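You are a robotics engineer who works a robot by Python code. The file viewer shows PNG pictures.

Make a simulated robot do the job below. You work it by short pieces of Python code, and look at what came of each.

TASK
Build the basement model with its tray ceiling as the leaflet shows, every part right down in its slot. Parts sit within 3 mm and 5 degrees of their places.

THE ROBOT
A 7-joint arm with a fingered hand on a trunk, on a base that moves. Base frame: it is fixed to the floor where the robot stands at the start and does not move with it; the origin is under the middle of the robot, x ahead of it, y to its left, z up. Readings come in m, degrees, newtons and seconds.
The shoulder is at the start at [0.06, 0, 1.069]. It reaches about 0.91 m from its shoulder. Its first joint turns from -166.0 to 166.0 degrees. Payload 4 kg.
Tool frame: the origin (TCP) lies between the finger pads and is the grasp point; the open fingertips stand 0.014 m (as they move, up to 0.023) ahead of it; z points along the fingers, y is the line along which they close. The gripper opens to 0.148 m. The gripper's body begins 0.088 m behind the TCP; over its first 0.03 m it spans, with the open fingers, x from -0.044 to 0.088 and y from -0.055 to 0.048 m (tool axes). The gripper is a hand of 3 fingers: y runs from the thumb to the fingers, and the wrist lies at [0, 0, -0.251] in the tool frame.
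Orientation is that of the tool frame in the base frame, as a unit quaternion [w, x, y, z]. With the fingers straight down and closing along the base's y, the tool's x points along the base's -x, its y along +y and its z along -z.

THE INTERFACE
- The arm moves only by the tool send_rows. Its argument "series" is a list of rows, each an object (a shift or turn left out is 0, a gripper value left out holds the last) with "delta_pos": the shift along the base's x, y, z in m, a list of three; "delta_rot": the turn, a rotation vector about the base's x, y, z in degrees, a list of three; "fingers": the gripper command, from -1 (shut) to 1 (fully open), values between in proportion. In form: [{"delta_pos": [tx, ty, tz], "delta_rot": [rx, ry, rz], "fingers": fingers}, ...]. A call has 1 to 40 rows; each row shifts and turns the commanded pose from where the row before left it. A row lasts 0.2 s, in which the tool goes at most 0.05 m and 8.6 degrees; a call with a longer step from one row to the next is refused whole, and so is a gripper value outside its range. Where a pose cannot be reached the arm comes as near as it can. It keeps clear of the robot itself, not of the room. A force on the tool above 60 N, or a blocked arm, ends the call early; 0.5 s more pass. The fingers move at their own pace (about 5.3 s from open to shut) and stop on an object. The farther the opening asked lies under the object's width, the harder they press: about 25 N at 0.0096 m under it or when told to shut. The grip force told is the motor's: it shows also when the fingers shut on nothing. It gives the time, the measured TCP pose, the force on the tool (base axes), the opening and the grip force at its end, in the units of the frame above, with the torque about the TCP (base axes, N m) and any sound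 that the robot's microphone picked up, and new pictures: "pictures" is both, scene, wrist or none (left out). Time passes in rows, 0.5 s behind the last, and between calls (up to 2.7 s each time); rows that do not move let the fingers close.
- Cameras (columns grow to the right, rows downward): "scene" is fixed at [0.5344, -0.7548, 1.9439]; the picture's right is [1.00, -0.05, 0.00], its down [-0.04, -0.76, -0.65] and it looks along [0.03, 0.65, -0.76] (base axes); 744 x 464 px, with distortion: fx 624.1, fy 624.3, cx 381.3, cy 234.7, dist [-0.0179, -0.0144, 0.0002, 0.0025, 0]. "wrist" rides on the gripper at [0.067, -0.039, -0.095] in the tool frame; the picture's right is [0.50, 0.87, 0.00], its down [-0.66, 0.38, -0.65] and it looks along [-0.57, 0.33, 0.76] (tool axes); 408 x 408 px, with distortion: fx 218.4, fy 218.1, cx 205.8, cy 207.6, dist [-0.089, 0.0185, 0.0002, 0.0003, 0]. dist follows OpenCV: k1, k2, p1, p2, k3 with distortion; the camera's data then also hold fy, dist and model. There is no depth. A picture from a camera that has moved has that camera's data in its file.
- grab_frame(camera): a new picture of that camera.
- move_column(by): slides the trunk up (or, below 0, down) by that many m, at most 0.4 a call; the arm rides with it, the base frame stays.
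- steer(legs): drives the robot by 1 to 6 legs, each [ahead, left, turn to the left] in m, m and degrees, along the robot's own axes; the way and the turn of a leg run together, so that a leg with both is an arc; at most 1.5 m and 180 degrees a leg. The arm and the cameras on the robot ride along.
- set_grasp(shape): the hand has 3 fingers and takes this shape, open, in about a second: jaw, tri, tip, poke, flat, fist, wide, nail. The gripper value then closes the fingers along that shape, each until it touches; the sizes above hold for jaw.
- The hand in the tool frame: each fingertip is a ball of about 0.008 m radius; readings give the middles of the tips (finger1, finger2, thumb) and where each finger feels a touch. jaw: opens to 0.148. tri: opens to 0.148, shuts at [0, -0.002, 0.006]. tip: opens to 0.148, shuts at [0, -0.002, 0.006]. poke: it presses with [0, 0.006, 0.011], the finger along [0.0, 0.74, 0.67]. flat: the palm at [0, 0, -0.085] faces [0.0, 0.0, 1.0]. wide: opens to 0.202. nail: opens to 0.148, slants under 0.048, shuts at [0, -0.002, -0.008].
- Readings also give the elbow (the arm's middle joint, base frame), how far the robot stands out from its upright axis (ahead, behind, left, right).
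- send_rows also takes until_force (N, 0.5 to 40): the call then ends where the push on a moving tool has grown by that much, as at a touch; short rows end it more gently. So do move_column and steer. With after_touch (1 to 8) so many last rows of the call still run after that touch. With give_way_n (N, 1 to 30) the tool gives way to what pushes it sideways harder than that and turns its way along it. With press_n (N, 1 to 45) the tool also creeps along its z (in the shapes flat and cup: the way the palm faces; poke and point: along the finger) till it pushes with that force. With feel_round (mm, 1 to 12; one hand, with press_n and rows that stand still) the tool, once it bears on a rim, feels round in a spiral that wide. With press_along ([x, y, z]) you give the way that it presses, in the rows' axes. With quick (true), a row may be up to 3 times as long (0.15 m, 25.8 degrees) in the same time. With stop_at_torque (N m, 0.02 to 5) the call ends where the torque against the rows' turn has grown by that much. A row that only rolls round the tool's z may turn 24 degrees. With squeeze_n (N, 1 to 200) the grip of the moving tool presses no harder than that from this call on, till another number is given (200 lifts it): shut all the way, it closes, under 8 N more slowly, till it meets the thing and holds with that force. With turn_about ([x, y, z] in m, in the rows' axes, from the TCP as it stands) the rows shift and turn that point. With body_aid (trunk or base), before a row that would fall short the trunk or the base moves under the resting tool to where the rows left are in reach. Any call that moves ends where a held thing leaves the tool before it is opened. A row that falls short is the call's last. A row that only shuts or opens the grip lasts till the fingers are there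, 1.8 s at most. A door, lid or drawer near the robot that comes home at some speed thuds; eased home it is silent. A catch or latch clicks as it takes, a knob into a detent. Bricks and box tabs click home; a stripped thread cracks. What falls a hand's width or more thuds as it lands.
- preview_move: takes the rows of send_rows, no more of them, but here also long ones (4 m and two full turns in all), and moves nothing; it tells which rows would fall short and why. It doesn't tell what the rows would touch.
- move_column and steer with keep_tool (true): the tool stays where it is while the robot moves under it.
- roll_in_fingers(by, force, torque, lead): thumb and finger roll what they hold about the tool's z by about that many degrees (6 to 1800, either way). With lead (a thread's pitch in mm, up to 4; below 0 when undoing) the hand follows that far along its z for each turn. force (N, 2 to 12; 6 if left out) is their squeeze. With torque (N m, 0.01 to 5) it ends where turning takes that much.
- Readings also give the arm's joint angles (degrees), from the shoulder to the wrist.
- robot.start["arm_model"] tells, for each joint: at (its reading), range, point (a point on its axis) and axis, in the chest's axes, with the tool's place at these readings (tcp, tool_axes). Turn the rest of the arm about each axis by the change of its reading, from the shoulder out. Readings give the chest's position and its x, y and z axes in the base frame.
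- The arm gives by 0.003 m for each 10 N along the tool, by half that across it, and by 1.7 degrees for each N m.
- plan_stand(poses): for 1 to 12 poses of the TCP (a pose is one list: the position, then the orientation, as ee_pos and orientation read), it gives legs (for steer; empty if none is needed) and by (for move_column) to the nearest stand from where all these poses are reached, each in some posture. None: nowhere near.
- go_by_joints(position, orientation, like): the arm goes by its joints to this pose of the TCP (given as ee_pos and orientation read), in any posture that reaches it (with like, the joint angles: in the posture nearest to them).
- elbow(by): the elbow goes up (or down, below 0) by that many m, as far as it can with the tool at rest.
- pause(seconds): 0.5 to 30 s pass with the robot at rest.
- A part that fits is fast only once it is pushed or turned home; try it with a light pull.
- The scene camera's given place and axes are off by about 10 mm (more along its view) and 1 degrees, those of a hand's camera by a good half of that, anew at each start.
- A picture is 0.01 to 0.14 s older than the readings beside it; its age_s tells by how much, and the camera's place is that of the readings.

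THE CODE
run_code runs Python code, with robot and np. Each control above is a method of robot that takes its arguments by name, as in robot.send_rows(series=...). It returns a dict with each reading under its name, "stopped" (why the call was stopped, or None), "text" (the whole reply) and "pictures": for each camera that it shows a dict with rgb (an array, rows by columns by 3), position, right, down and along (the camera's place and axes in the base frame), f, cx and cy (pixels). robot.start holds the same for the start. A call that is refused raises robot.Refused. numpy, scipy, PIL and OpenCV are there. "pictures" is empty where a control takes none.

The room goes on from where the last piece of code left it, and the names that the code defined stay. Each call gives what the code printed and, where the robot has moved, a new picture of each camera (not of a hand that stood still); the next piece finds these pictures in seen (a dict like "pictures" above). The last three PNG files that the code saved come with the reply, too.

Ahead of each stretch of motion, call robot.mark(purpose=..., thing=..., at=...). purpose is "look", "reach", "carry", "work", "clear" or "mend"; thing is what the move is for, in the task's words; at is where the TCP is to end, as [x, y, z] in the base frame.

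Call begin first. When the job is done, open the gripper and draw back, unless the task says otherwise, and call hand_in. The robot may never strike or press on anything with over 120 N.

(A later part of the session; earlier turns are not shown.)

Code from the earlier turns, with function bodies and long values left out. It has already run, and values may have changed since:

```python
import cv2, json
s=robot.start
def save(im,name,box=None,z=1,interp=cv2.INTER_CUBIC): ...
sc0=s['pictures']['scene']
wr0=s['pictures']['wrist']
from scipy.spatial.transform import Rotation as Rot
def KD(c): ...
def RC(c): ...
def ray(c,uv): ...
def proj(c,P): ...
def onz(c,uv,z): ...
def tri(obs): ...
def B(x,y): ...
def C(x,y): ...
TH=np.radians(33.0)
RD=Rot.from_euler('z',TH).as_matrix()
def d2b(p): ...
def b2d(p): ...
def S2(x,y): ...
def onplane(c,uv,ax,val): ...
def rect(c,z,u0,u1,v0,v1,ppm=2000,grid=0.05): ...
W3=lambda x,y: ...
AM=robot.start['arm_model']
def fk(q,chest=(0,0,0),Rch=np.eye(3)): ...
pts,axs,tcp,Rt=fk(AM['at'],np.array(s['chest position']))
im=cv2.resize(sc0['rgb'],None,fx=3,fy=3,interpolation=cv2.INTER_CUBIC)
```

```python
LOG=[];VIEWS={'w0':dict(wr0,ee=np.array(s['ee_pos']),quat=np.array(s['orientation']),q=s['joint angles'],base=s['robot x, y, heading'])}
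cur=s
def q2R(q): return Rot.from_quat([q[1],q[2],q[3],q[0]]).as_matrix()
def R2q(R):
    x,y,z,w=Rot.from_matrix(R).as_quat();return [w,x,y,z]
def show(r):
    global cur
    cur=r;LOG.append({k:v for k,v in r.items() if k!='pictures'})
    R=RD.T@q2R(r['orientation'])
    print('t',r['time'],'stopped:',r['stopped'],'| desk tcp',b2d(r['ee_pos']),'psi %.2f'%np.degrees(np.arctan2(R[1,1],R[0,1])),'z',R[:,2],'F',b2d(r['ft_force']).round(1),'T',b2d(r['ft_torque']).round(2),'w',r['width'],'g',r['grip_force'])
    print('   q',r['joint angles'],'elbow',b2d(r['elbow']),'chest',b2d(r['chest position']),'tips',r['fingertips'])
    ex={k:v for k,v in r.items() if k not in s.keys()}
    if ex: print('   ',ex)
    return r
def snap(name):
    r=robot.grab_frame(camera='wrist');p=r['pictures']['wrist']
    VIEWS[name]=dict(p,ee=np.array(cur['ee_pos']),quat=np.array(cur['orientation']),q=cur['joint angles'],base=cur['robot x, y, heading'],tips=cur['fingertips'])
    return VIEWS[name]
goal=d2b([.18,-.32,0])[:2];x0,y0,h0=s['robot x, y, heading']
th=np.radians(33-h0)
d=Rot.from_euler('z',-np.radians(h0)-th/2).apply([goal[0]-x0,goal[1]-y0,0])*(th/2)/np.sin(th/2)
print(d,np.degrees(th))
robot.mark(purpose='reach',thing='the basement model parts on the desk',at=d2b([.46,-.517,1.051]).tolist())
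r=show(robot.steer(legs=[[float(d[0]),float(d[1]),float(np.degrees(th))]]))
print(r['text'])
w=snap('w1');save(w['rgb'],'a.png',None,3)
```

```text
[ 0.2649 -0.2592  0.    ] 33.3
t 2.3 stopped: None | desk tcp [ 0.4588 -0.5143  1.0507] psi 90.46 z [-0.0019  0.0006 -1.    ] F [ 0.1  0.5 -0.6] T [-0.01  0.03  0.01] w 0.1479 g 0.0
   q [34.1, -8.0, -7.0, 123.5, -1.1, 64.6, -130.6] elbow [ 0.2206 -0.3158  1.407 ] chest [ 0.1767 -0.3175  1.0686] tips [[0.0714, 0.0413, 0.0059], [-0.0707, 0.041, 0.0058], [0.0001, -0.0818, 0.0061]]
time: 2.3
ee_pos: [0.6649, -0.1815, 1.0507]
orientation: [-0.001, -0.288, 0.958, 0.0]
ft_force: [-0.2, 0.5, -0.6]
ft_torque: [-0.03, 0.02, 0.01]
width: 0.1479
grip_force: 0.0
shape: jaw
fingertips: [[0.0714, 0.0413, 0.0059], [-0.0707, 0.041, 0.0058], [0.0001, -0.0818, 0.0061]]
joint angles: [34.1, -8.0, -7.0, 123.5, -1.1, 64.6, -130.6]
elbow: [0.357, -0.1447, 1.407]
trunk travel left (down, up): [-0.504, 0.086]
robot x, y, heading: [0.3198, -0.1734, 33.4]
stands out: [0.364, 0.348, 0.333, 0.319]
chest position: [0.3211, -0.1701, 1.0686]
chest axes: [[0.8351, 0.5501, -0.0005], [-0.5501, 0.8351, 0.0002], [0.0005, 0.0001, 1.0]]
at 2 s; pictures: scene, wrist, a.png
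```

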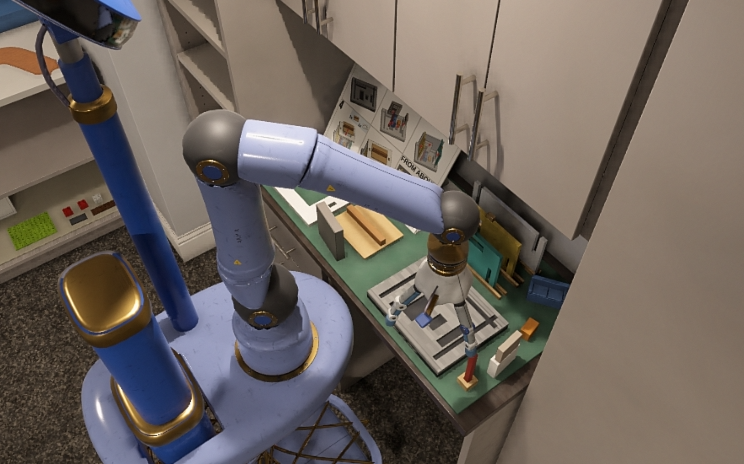

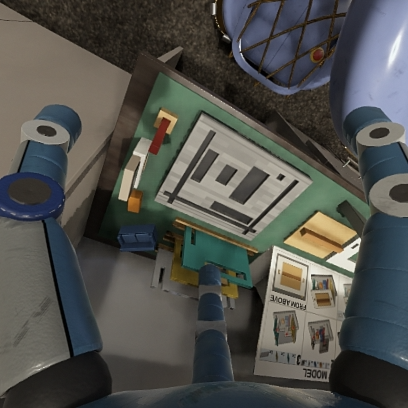

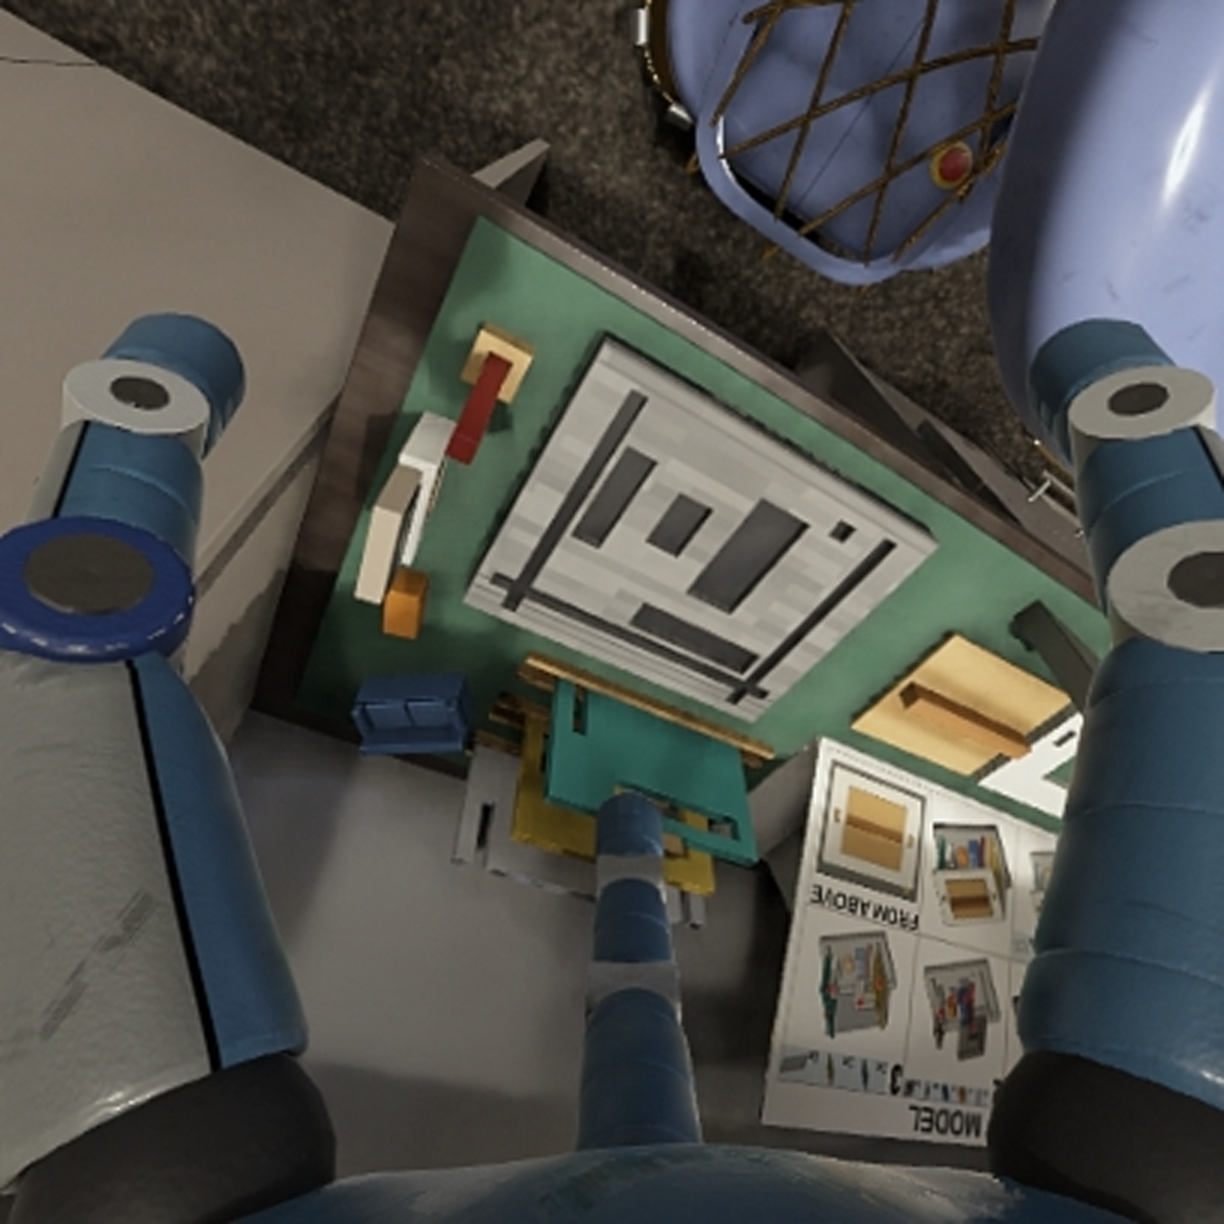

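```python
w1=VIEWS['w1']
for n,obs in [('leaf BR',[(wr0,C(680,246)),(w1,W3(820,738))]),('leaf TR',[(wr0,W3(808,1160)),(w1,W3(762,1124))]),
 ('plate FR',[(wr0,C(207,127)),(w1,W3(607,338))]),('plate FL',[(wr0,C(596,113)),(w1,W3(937,546))]),('plate BL',[(wr0,C(583,272)),(w1,W3(753,722))]),('plate BR',[(wr0,C(268,280)),(w1,W3(465,600))]),('mat FR',[(wr0,C(84,80)),(w1,W3(480,216))]),('desk BR',[(wr0,W3(428,935)),(w1,W3(250,708))]),('post',[(wr0,C(120,294)),(w1,W3(462,450))])]:
    P,e=tri(obs);print(n,b2d(P),e)
def remap_plane(c,O,e1,e2,W,H,ppm):
    X,Y=np.meshgrid(np.arange(0,W,1/ppm),np.arange(0,H,1/ppm))
    P=d2b((np.array(O)+X[...,None]*np.array(e1)+Y[...,None]*np.array(e2)).reshape(-1,3))
    uv=fproj(c,P).reshape(X.shape+(2,)).astype(np.float32)
    return cv2.remap(c['rgb'],uv[...,0],uv[...,1],cv2.INTER_LANCZOS4)
def fproj(c,P):
    q=(P-c['position'])@RC(c)
    x=q[:,0]/q[:,2];y=q[:,1]/q[:,2];r2=x*x+y*y;k1,k2,p1,p2,k3=c['dist']
    rad=1+k1*r2+k2*r2*r2
    xd=x*rad+2*p1*x*y+p2*(r2+2*x*x);yd=y*rad+p1*(r2+2*y*y)+2*p2*x*y
    uv=np.c_[xd*c['f']+c['cx'],yd*c['fy']+c['cy']];uv[(q[:,2]<=0)|(r2>3)]=-1000
    return uv
lb=b2d(tri([(wr0,C(680,246)),(w1,W3(820,738))])[0]);lt=b2d(tri([(wr0,W3(808,1160)),(w1,W3(762,1124))])[0])
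e2=lb-lt;e2[1]=0;LH=np.linalg.norm(e2);e2/=LH
LEAF=([lt[0],.275,lt[2]],[0,-1,0],e2,.45,LH)
save(remap_plane(sc0,*LEAF,3000),'a.png');save(remap_plane(w1,*LEAF,3000),'b.png')
```

```text
leaf BR [ 0.6877 -0.1748  0.7798] [array([0.1, 0.2]), array([-0.1, -0.3])]
leaf TR [ 0.8324 -0.1738  1.039 ] [array([0.2, 0.9]), array([-0.2, -1.1])]
plate FR [ 0.4856 -0.5035  0.8006] [array([-0.8, -0.5]), array([0.7, 1.5])]
plate FL [ 0.489  -0.2552  0.7971] [array([-0.3, -0.4]), array([0.2, 0.6])]
plate BL [ 0.6848 -0.2552  0.7994] [array([-0.1, -0.2]), array([0.1, 0.2])]
plate BR [ 0.6814 -0.503   0.8016] [array([-0.1, -0.1]), array([0.1, 0.2])]
mat FR [ 0.4705 -0.5869  0.7731] [array([0., 0.]), array([-0., -0.])]
desk BR [ 0.9257 -0.6202  0.7652] [array([-0.1, -0.1]), array([0.1, 0.2])]
post [ 0.5299 -0.5476  0.8924] [array([-0.2, -0.1]), array([0.2, 0.4])]
at 2 s; pictures: a.png, b.png
```

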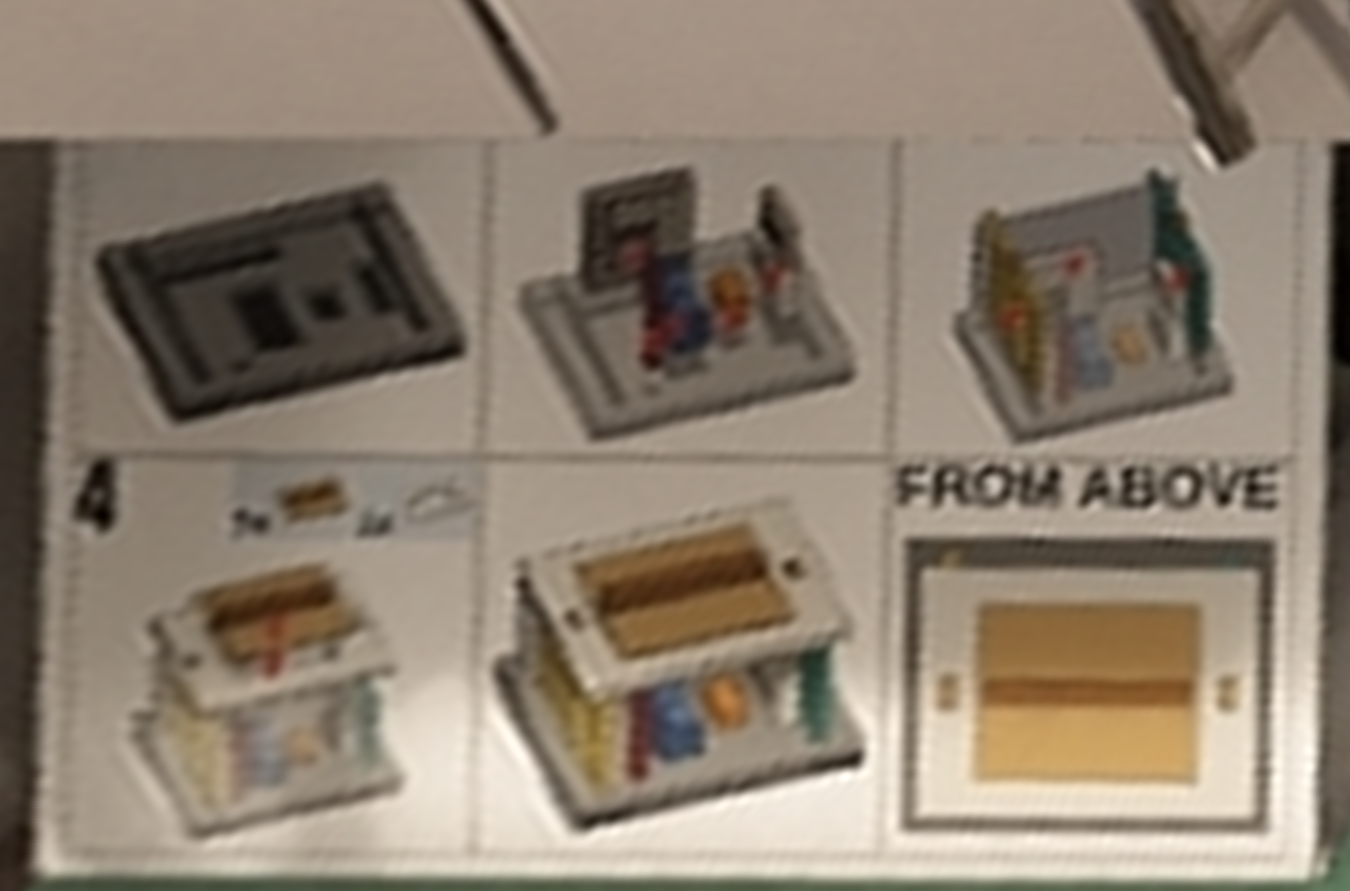

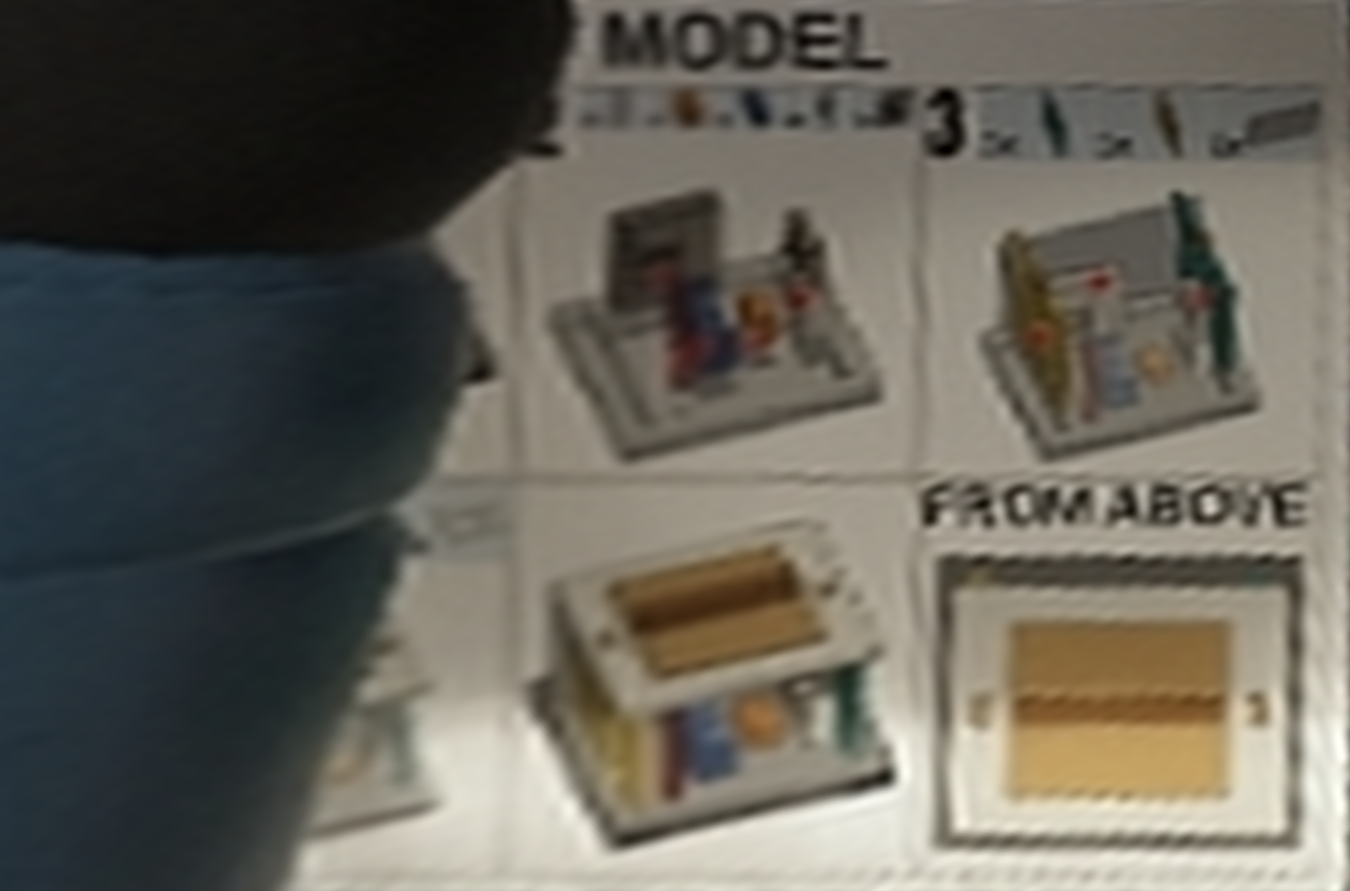

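```python
from scipy.spatial.transform import Slerp
R0=np.diag([-1.,1,-1])
def Rz(a): return Rot.from_euler('z',a,degrees=True).as_matrix()
def Rax(ax,a): return Rot.from_rotvec(np.array(ax,float)/np.linalg.norm(ax)*np.radians(a)).as_matrix()
def ori(psi,lean=0,az=180):
    # desk-frame orientation; the wrist leans toward azimuth az
    a=np.radians(az);return Rax([-np.sin(a),np.cos(a),0],lean)@Rz(psi-90)@R0
def pose(r=None):
    r=r or cur;return b2d(r['ee_pos']),RD.T@q2R(r['orientation'])
def chest(r=None):
    r=r or cur;return b2d(r['chest position']),RD.T@np.array(r['chest axes']).T
LIM=np.array(AM['range'])
def ik(p,R,q,ch=None):
    c,Rc=ch or chest();q=np.array(q,float)
    for it in range(60):
        pts,axs,t,Rt=fk(q,c,Rc)
        e=np.r_[p-t,.3*Rot.from_matrix(R@Rt.T).as_rotvec()]
        if np.linalg.norm(e)<1e-4:break
        J=np.r_[np.cross(axs,t-pts).T,.3*axs.T]
        dq=np.degrees(J.T@np.linalg.solve(J@J.T+1e-4*np.eye(6),e));dq*=min(1,10/np.abs(dq).max())
        q=np.clip(q+dq,LIM[:,0],LIM[:,1])
    return q,np.linalg.norm(e),pts
BOX={'cupboard':([.612,-.7,1.215],[1,.35,2.2]),'handleR':([.572,-.43,1.24],[.62,-.34,1.5]),'handleL':([.572,.0,1.24],[.62,.1,1.5]),'wallR':([.62,-1.5,0],[1.2,-.605,2.4]),'back':([.905,-1,0],[1.2,1,2.4]),'panelL':([.45,.275,0],[1,.8,2.4])}
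def boxd(P,b): return np.linalg.norm(np.maximum(np.maximum(np.array(b[0])-P,P-np.array(b[1])),0),axis=-1)
def armclear(pts,p,R):
    S=[(pts[5],.04),(pts[3],.055),(pts[4],.043),(pts[6],.036),(p+R@[0,0,-.115],.05),(p+R@[.072,-.042,-.102],.02)]
    S+=[(pts[4]+(pts[5]-pts[4])*t,.04-.006*t) for t in np.linspace(0,1,12)]
    P=np.array([a for a,b in S]);rr=np.array([b for a,b in S])
    return min(((boxd(P,b)-rr).min(),k) for k,b in BOX.items())
def check(poses,q=None,ch=None,verbose=True):
    q=cur['joint angles'] if q is None else q;worst=(9,'');emax=0;Q=[]
    for i,(p,R) in enumerate(poses):
        q,e,pts=ik(p,R,q,ch);emax=max(emax,e);Q.append(q)
        c=armclear(pts,p,R)
        if c[0]<worst[0]:worst=(round(c[0],3),c[1],i)
    if verbose: print('check: n',len(poses),'ik err %.4f'%emax,'clear',worst,'q end',q.round(0),'elbow',pts[3].round(3),'wrist',pts[5].round(3))
    return worst[0],emax,q
def path(way,start=None,speed=.2,rspeed=36,blend=.03,nmin=2):
    # way: list of (p,R); gives poses per row, corners rounded, eased at both ends
    W=[start or CMD]+[(np.array(p,float),R) for p,R in way]
    T=[0]
    for a,b in zip(W,W[1:]):
        T.append(T[-1]+max(np.linalg.norm(b[0]-a[0])/speed,np.degrees(Rot.from_matrix(b[1]@a[1].T).magnitude())/rspeed,1e-3))
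    T=np.array(T);sl=Slerp(T,Rot.from_matrix([w[1] for w in W]));Pw=np.array([w[0] for w in W])
    tb=blend/speed;ta=min(.3,T[-1]);tot=T[-1]+ta;n=max(nmin,int(np.ceil(tot/.2)));out=[]
    for k in range(1,n+1):
        t=tot*k/n
        sx=t*t/(2*ta) if t<ta else (T[-1]-(tot-t)**2/(2*ta) if t>tot-ta else t-ta/2)
        h=min(tb,sx,T[-1]-sx);ss=np.clip(sx+np.linspace(-h,h,11),0,T[-1])
        out.append((np.array([np.interp(ss,T,Pw[:,i]).mean() for i in range(3)]),sl(ss).mean().as_matrix()))
    return out
def w2f(w): return float(np.clip(2*w/.148-1,-1,1))
def mkrows(poses,width=None):
    rows=[];p0,Ra=CMD
    for p,R in poses:
        row={'delta_pos':d2b(p-p0).tolist(),'delta_rot':d2b(np.degrees(Rot.from_matrix(R@Ra.T).as_rotvec())).tolist()}
        if width is not None: row['fingers']=w2f(width)
        rows.append(row);p0,Ra=p,R
    return rows
def go(way,width=None,speed=.2,rspeed=36,blend=.03,minclear=.008,nmin=2,hold=0,**kw):
    global CMD
    ps=path(way,speed=speed,rspeed=rspeed,blend=blend,nmin=nmin);ps+=[ps[-1]]*hold
    c,e,q=check(ps)
    assert c>minclear and e<.002,'not clear'
    rows=mkrows(ps,width)
    r=show(robot.send_rows(series=rows,**kw))
    CMD=ps[-1] if not r['stopped'] else pose()
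    p,R=pose();print('   err to aim mm',((p-ps[-1][0])*1000).round(1),'deg',np.degrees(Rot.from_matrix(R@ps[-1][1].T).as_rotvec()).round(2))
    return r
def mark(pu,th,p): robot.mark(purpose=pu,thing=th,at=d2b(p).tolist())
CMD=pose()
c,Rc=chest();ch=(c-[0,0,.11],Rc);st=(CMD[0]-[0,0,.11],CMD[1])
LOOK=(np.array([.67,.07,.935]),ori(90,25))
MID=(np.array([.505,-.385,.945]),ori(90,6))
check(path([MID,LOOK],start=st),ch=ch)
mark('reach','shelf unit of the basement model',MID[0])
r=show(robot.move_column(by=-.11));CMD=pose()
w=snap('w2');save(w['rgb'],'a.png',None,3)
print(robot.preview_move(series=mkrows(path([MID,LOOK])))['text'])
```

```text
check: n 18 ik err 0.0001 clear (np.float64(0.031), 'handleL', 17) q end [-20.  34.  45.  82. -50.  66. -14.] elbow [ 0.426 -0.219  1.222] wrist [0.564 0.07  1.162]
t 4.2 stopped: None | desk tcp [ 0.457  -0.5153  0.9415] psi 90.35 z [ 0.  0. -1.] F [ 0.2  0.6 -1. ] T [-0.02 -0.03  0.01] w 0.1479 g 0.1
   q [34.3, -8.1, -6.8, 123.4, -1.1, 64.6, -130.6] elbow [ 0.2243 -0.3133  1.2995] chest [ 0.1753 -0.3181  0.9587] tips [[0.0714, 0.0413, 0.0059], [-0.0707, 0.041, 0.0058], [0.0001, -0.0818, 0.0061]]
every row is in reach
fingertips at the last pose, as now bent (base frame): [[0.45, 0.426, 0.899], [0.558, 0.496, 0.959], [0.571, 0.358, 0.929]]
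at 4 s; pictures: scene, wrist, a.png
```

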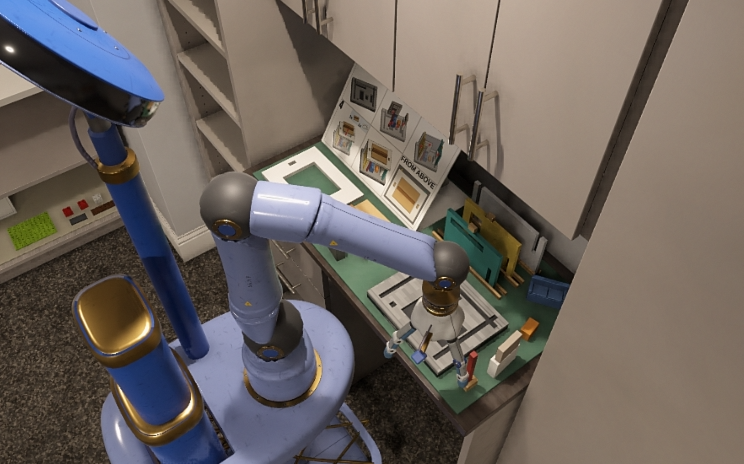

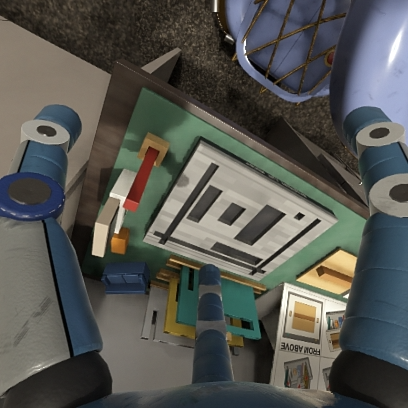

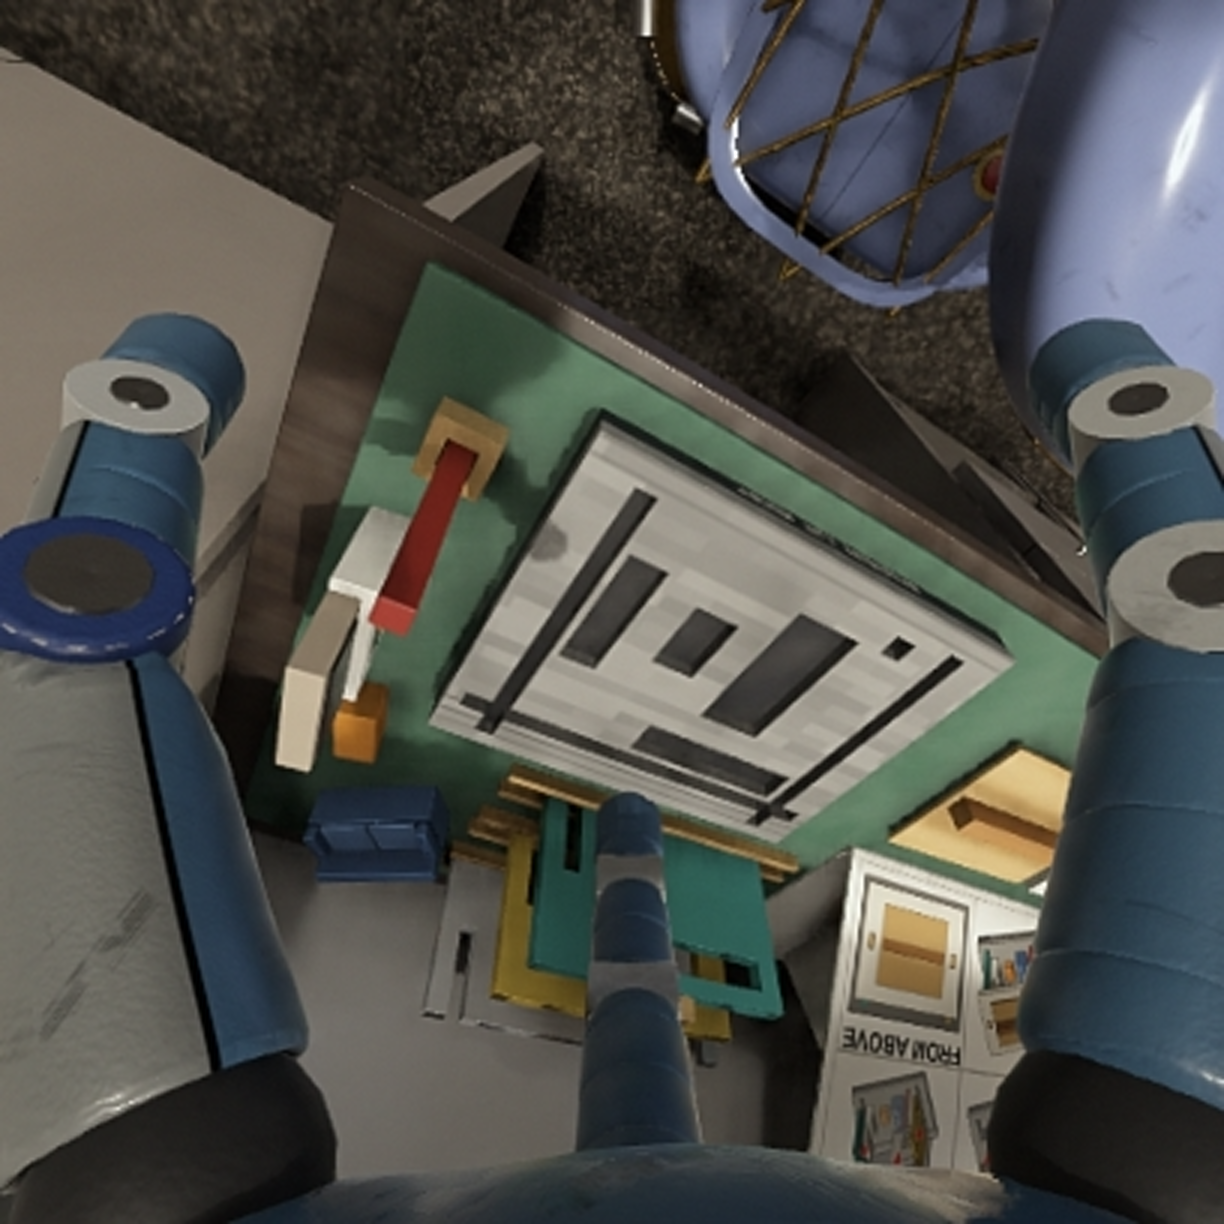

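```python
MID=(np.array([.55,-.335,.95]),ori(90,4))
mark('look','the leaflet',LOOK[0])
go([MID])
w=snap('w3');save(w['rgb'],'a.png',None,3)
check(path([([.61,-.14,.96],ori(90,15)),LOOK]))
```

```text
check: n 7 ik err 0.0000 clear (np.float64(0.016), 'handleR', 6) q end [ 21.  -9.  16. 122.   3.  62. -96.] elbow [ 0.223 -0.303  1.297] wrist [ 0.532 -0.335  1.2  ]
t 6.1 stopped: None | desk tcp [ 0.5505 -0.332   0.9502] psi 90.14 z [ 0.0651  0.0016 -0.9979] F [-0.9  0.6  0. ] T [-0.03 -0.01  0.  ] w 0.1479 g 0.0
   q [19.1, -8.6, 14.4, 122.0, 2.8, 62.6, -95.9] elbow [ 0.2237 -0.3041  1.2985] chest [ 0.1752 -0.3181  0.9587] tips [[0.0714, 0.0413, 0.0059], [-0.0707, 0.041, 0.0058], [0.0001, -0.0818, 0.0061]]
    {"joints allow a turn about the tool's z of": [330.0, -80.0]}
   err to aim mm [0.5 3.  0.2] deg [0.09 0.27 0.14]
check: n 13 ik err 0.0000 clear (np.float64(0.018), 'handleR', 0) q end [-25.  32.  37.  82. -45.  63. -17.] elbow [ 0.411 -0.21   1.227] wrist [0.564 0.07  1.162]
at 6 s; pictures: scene, wrist, a.png
```

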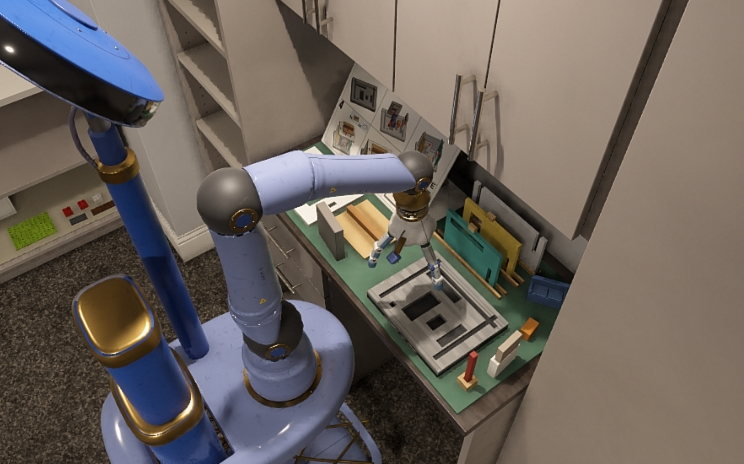

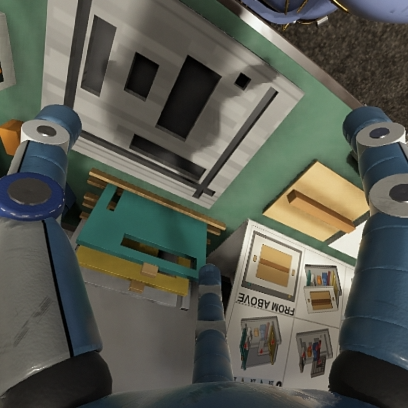

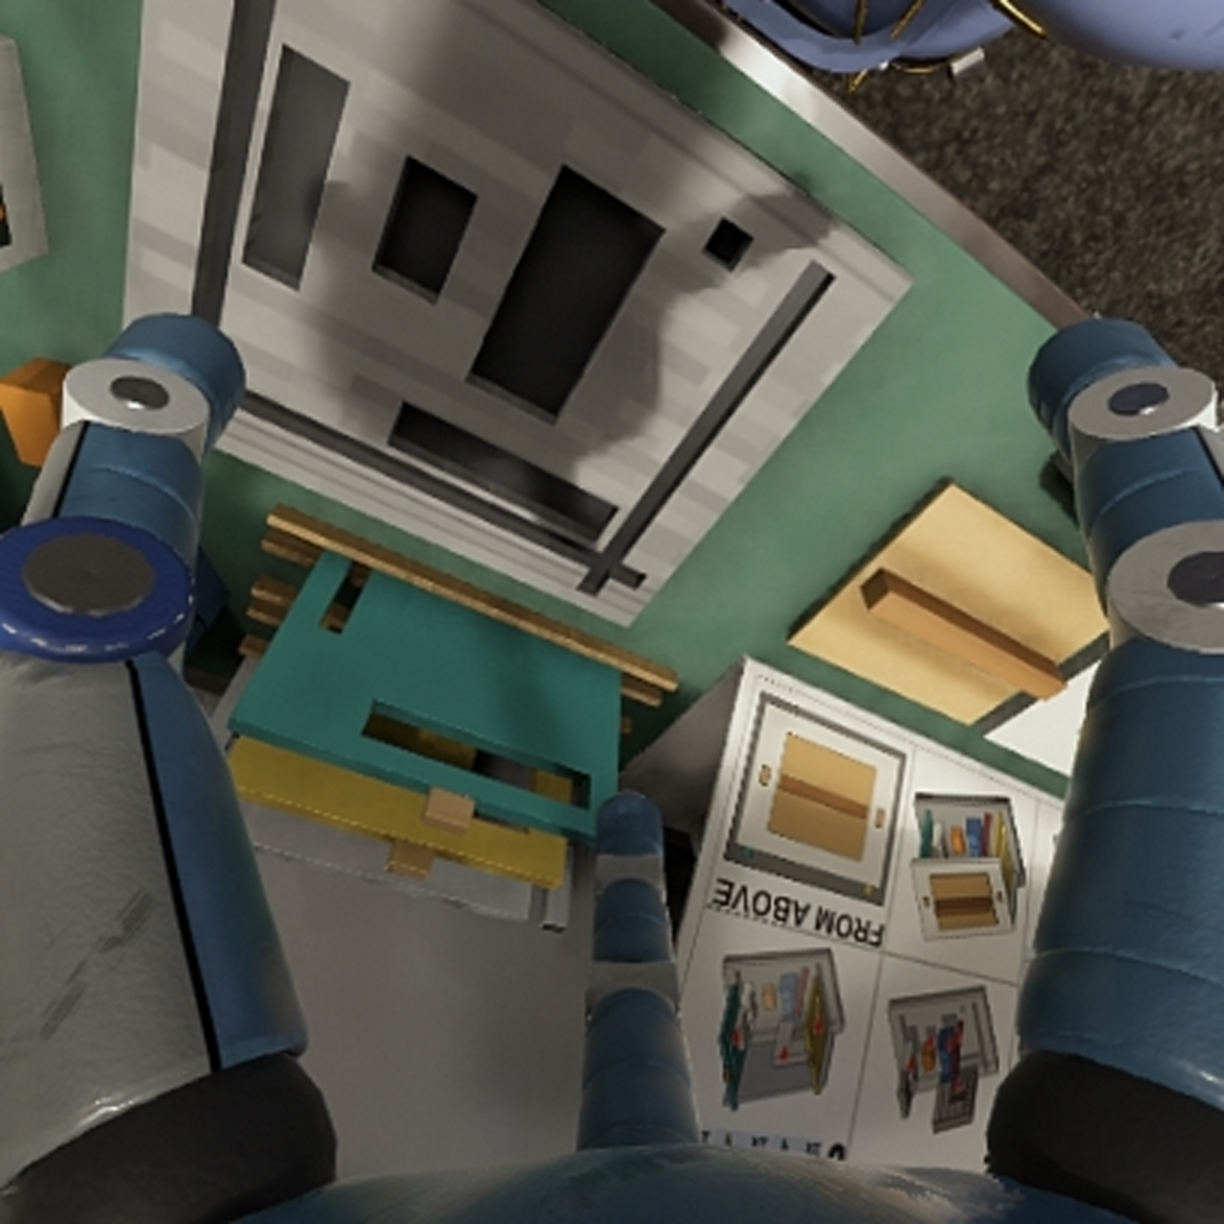

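```python
go([([.61,-.14,.96],ori(90,15)),LOOK])
w=snap('w4');save(w['rgb'][::-1,::-1],'a.png',None,3)
save(remap_plane(w,*LEAF,3400),'b.png')
```

```text
check: n 13 ik err 0.0000 clear (np.float64(0.018), 'handleR', 0) q end [-25.  32.  37.  82. -45.  63. -17.] elbow [ 0.411 -0.21   1.227] wrist [0.564 0.07  1.162]
t 9.2 stopped: None | desk tcp [0.6707 0.0735 0.9329] psi 89.73 z [ 0.4197 -0.0011 -0.9077] F [-0.6 -0.1  0.3] T [ 0.04 -0.04  0.  ] w 0.1479 g 0.1
   q [-26.3, 32.8, 35.2, 80.8, -44.0, 63.0, -16.9] elbow [ 0.4095 -0.207   1.2227] chest [ 0.1753 -0.318   0.9587] tips [[0.0714, 0.0413, 0.0059], [-0.0707, 0.041, 0.0058], [0.0001, -0.0818, 0.0061]]
    {"joints allow a turn about the tool's z of": [250.0, -160.0]}
   err to aim mm [ 0.7  3.5 -2.1] deg [ 0.06  0.18 -0.27]
at 9 s; pictures: scene, wrist, a.png, b.png
```

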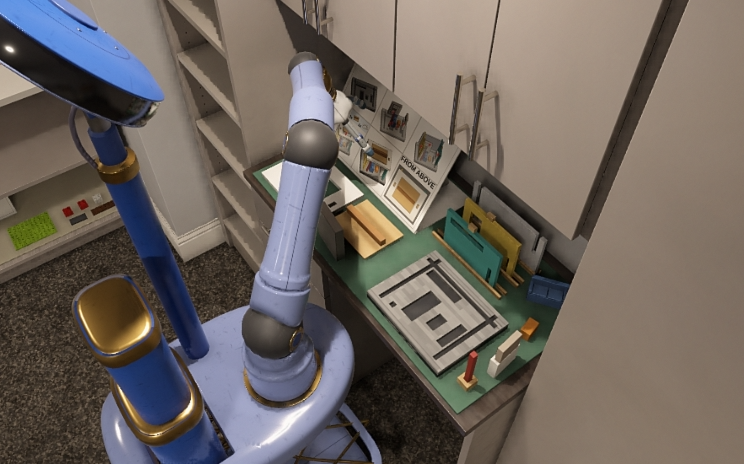

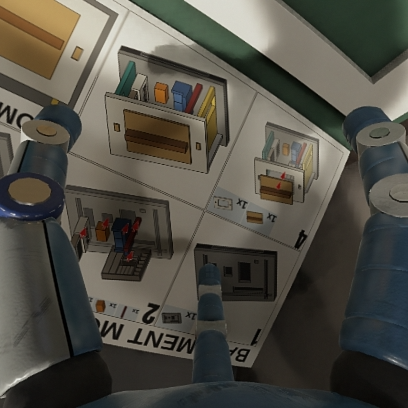

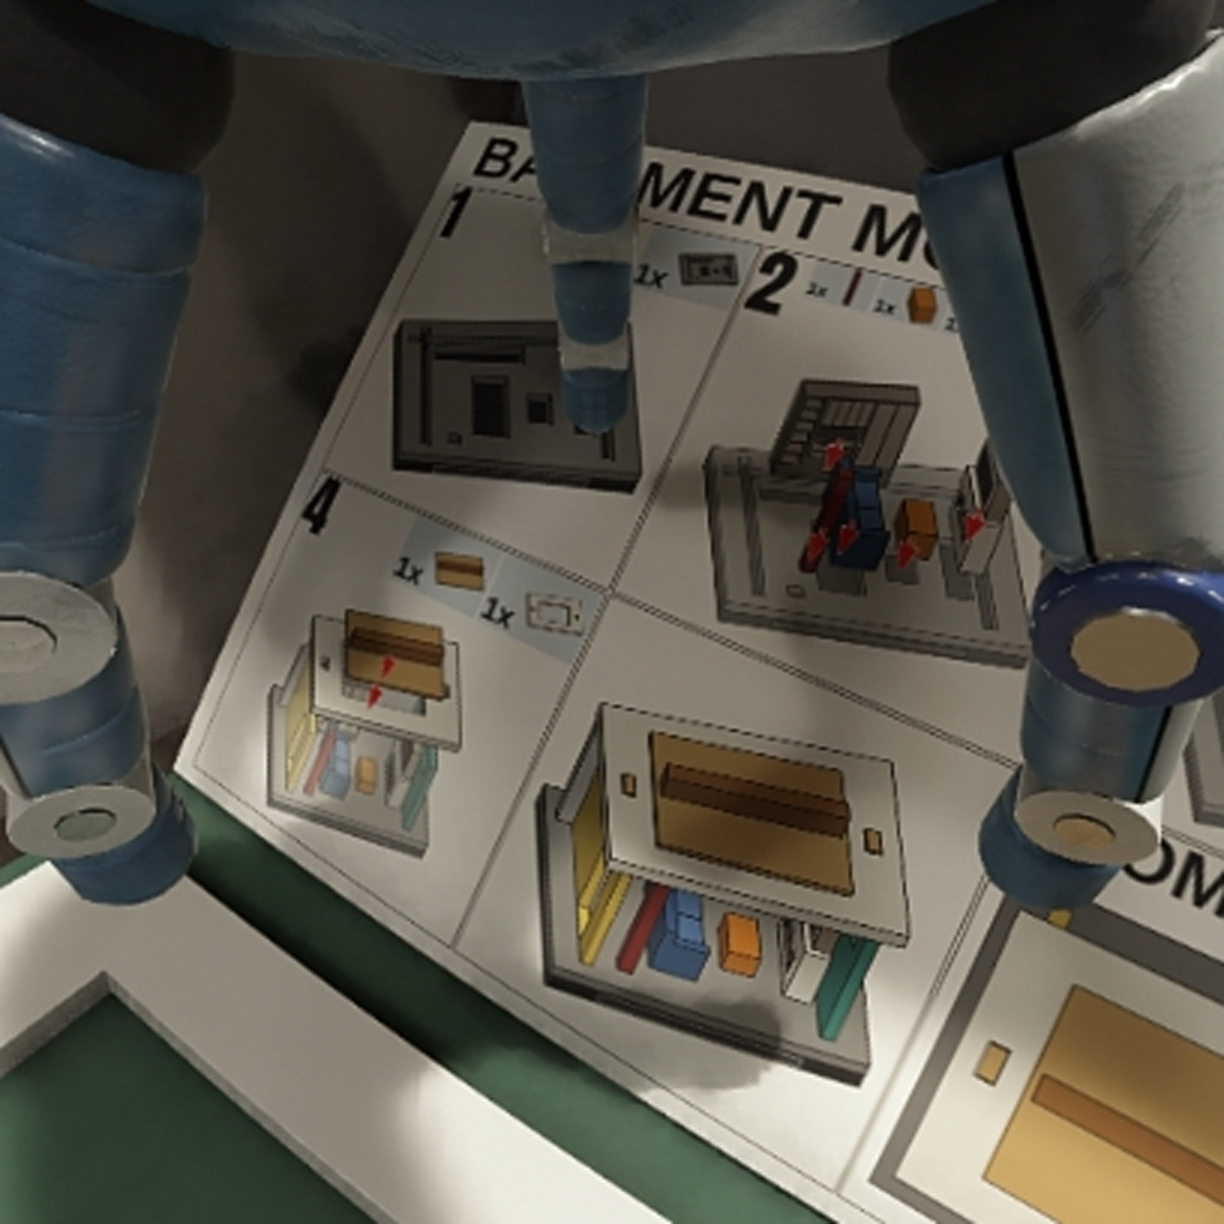

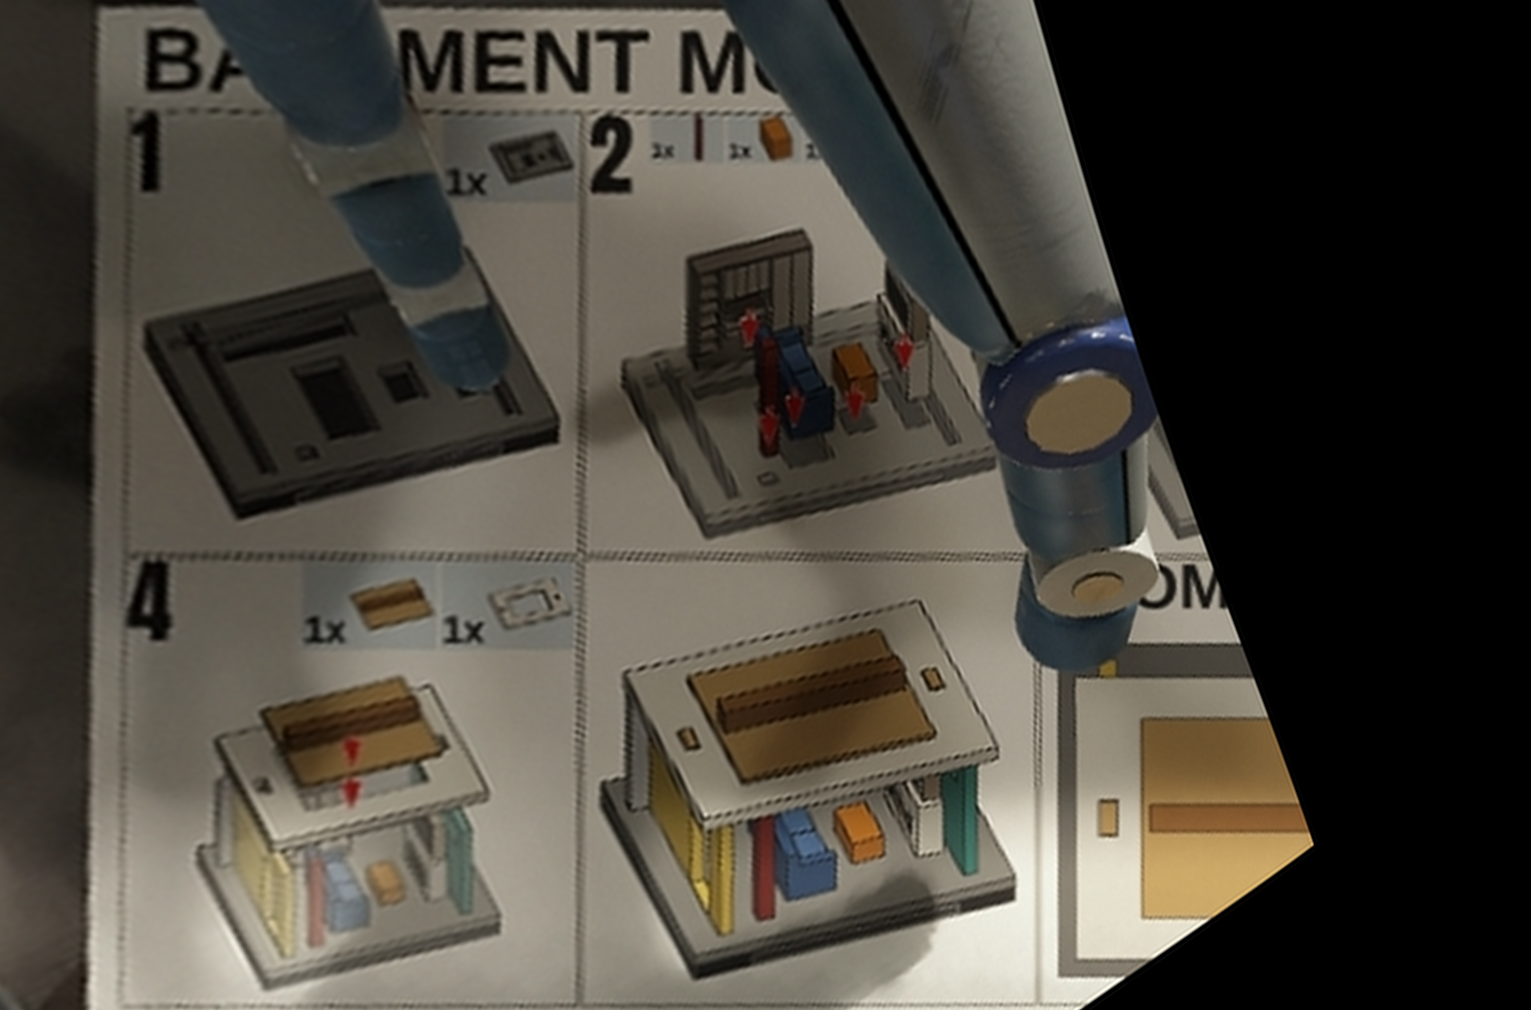

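```python
for k,v in VIEWS.items():
    R=q2R(v['quat']);print(k,(v['position']-v['ee'])@R*1000,np.degrees(Rot.from_matrix(R.T@RC(v)).as_rotvec()).round(2))
for r in LOG:
    pts,axs,t,Rt=fk(r['joint angles'],*chest(r));p,R=pose(r);print((t-p)*1000,np.degrees(Rot.from_matrix(Rt@R.T).as_rotvec()).round(2))
for i in range(3):
    r=robot.grab_frame(camera='wrist');print(r['text'],r['pictures']['wrist']['position'])
print(seen['wrist']['position'],VIEWS['w4']['position'])
save(VIEWS['w4']['rgb'][::-1,::-1],'a.png',(170,110,360,370),5,cv2.INTER_LANCZOS4)
ims=[rect(VIEWS[k],.80,.47,.70,-.52,-.24,2500,.02) for k in('w1','w2','w3')]+[rect(sc0,.80,.47,.70,-.52,-.24,2500,.02)]
save(np.vstack([np.hstack(ims[:2]),np.hstack(ims[2:])]),'b.png')
```

```text
w0 [ 66.9219 -39.0464 -93.7781] [-36.99 -21.29  57.24]
w1 [ 67.7305 -38.4865 -94.2927] [-36.97 -21.41  57.43]
w2 [ 66.4799 -38.2482 -94.8   ] [-36.93 -21.34  57.32]
w3 [ 67.032  -39.4843 -94.4225] [-36.96 -21.49  57.28]
w4 [ 66.117  -39.1804 -94.957 ] [-36.92 -21.32  57.4 ]
[ 0.2174  0.8948 -0.9877] [ 0.06  0.05 -0.05]
[ 1.0104  0.5777 -0.438 ] [-0.07 -0.01  0.  ]
[-0.696  -0.1221  0.3485] [-0.05 -0.05  0.09]
[-0.1713 -0.1743  0.1718] [0.01 0.01 0.06]
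taken [0.4597 0.3399 0.9913]
taken [0.4597 0.3399 0.9913]
taken [0.4597 0.3399 0.9913]
[0.4597 0.3399 0.9913] [0.4597 0.3399 0.9913]
at 9 s; pictures: a.png, b.png
```

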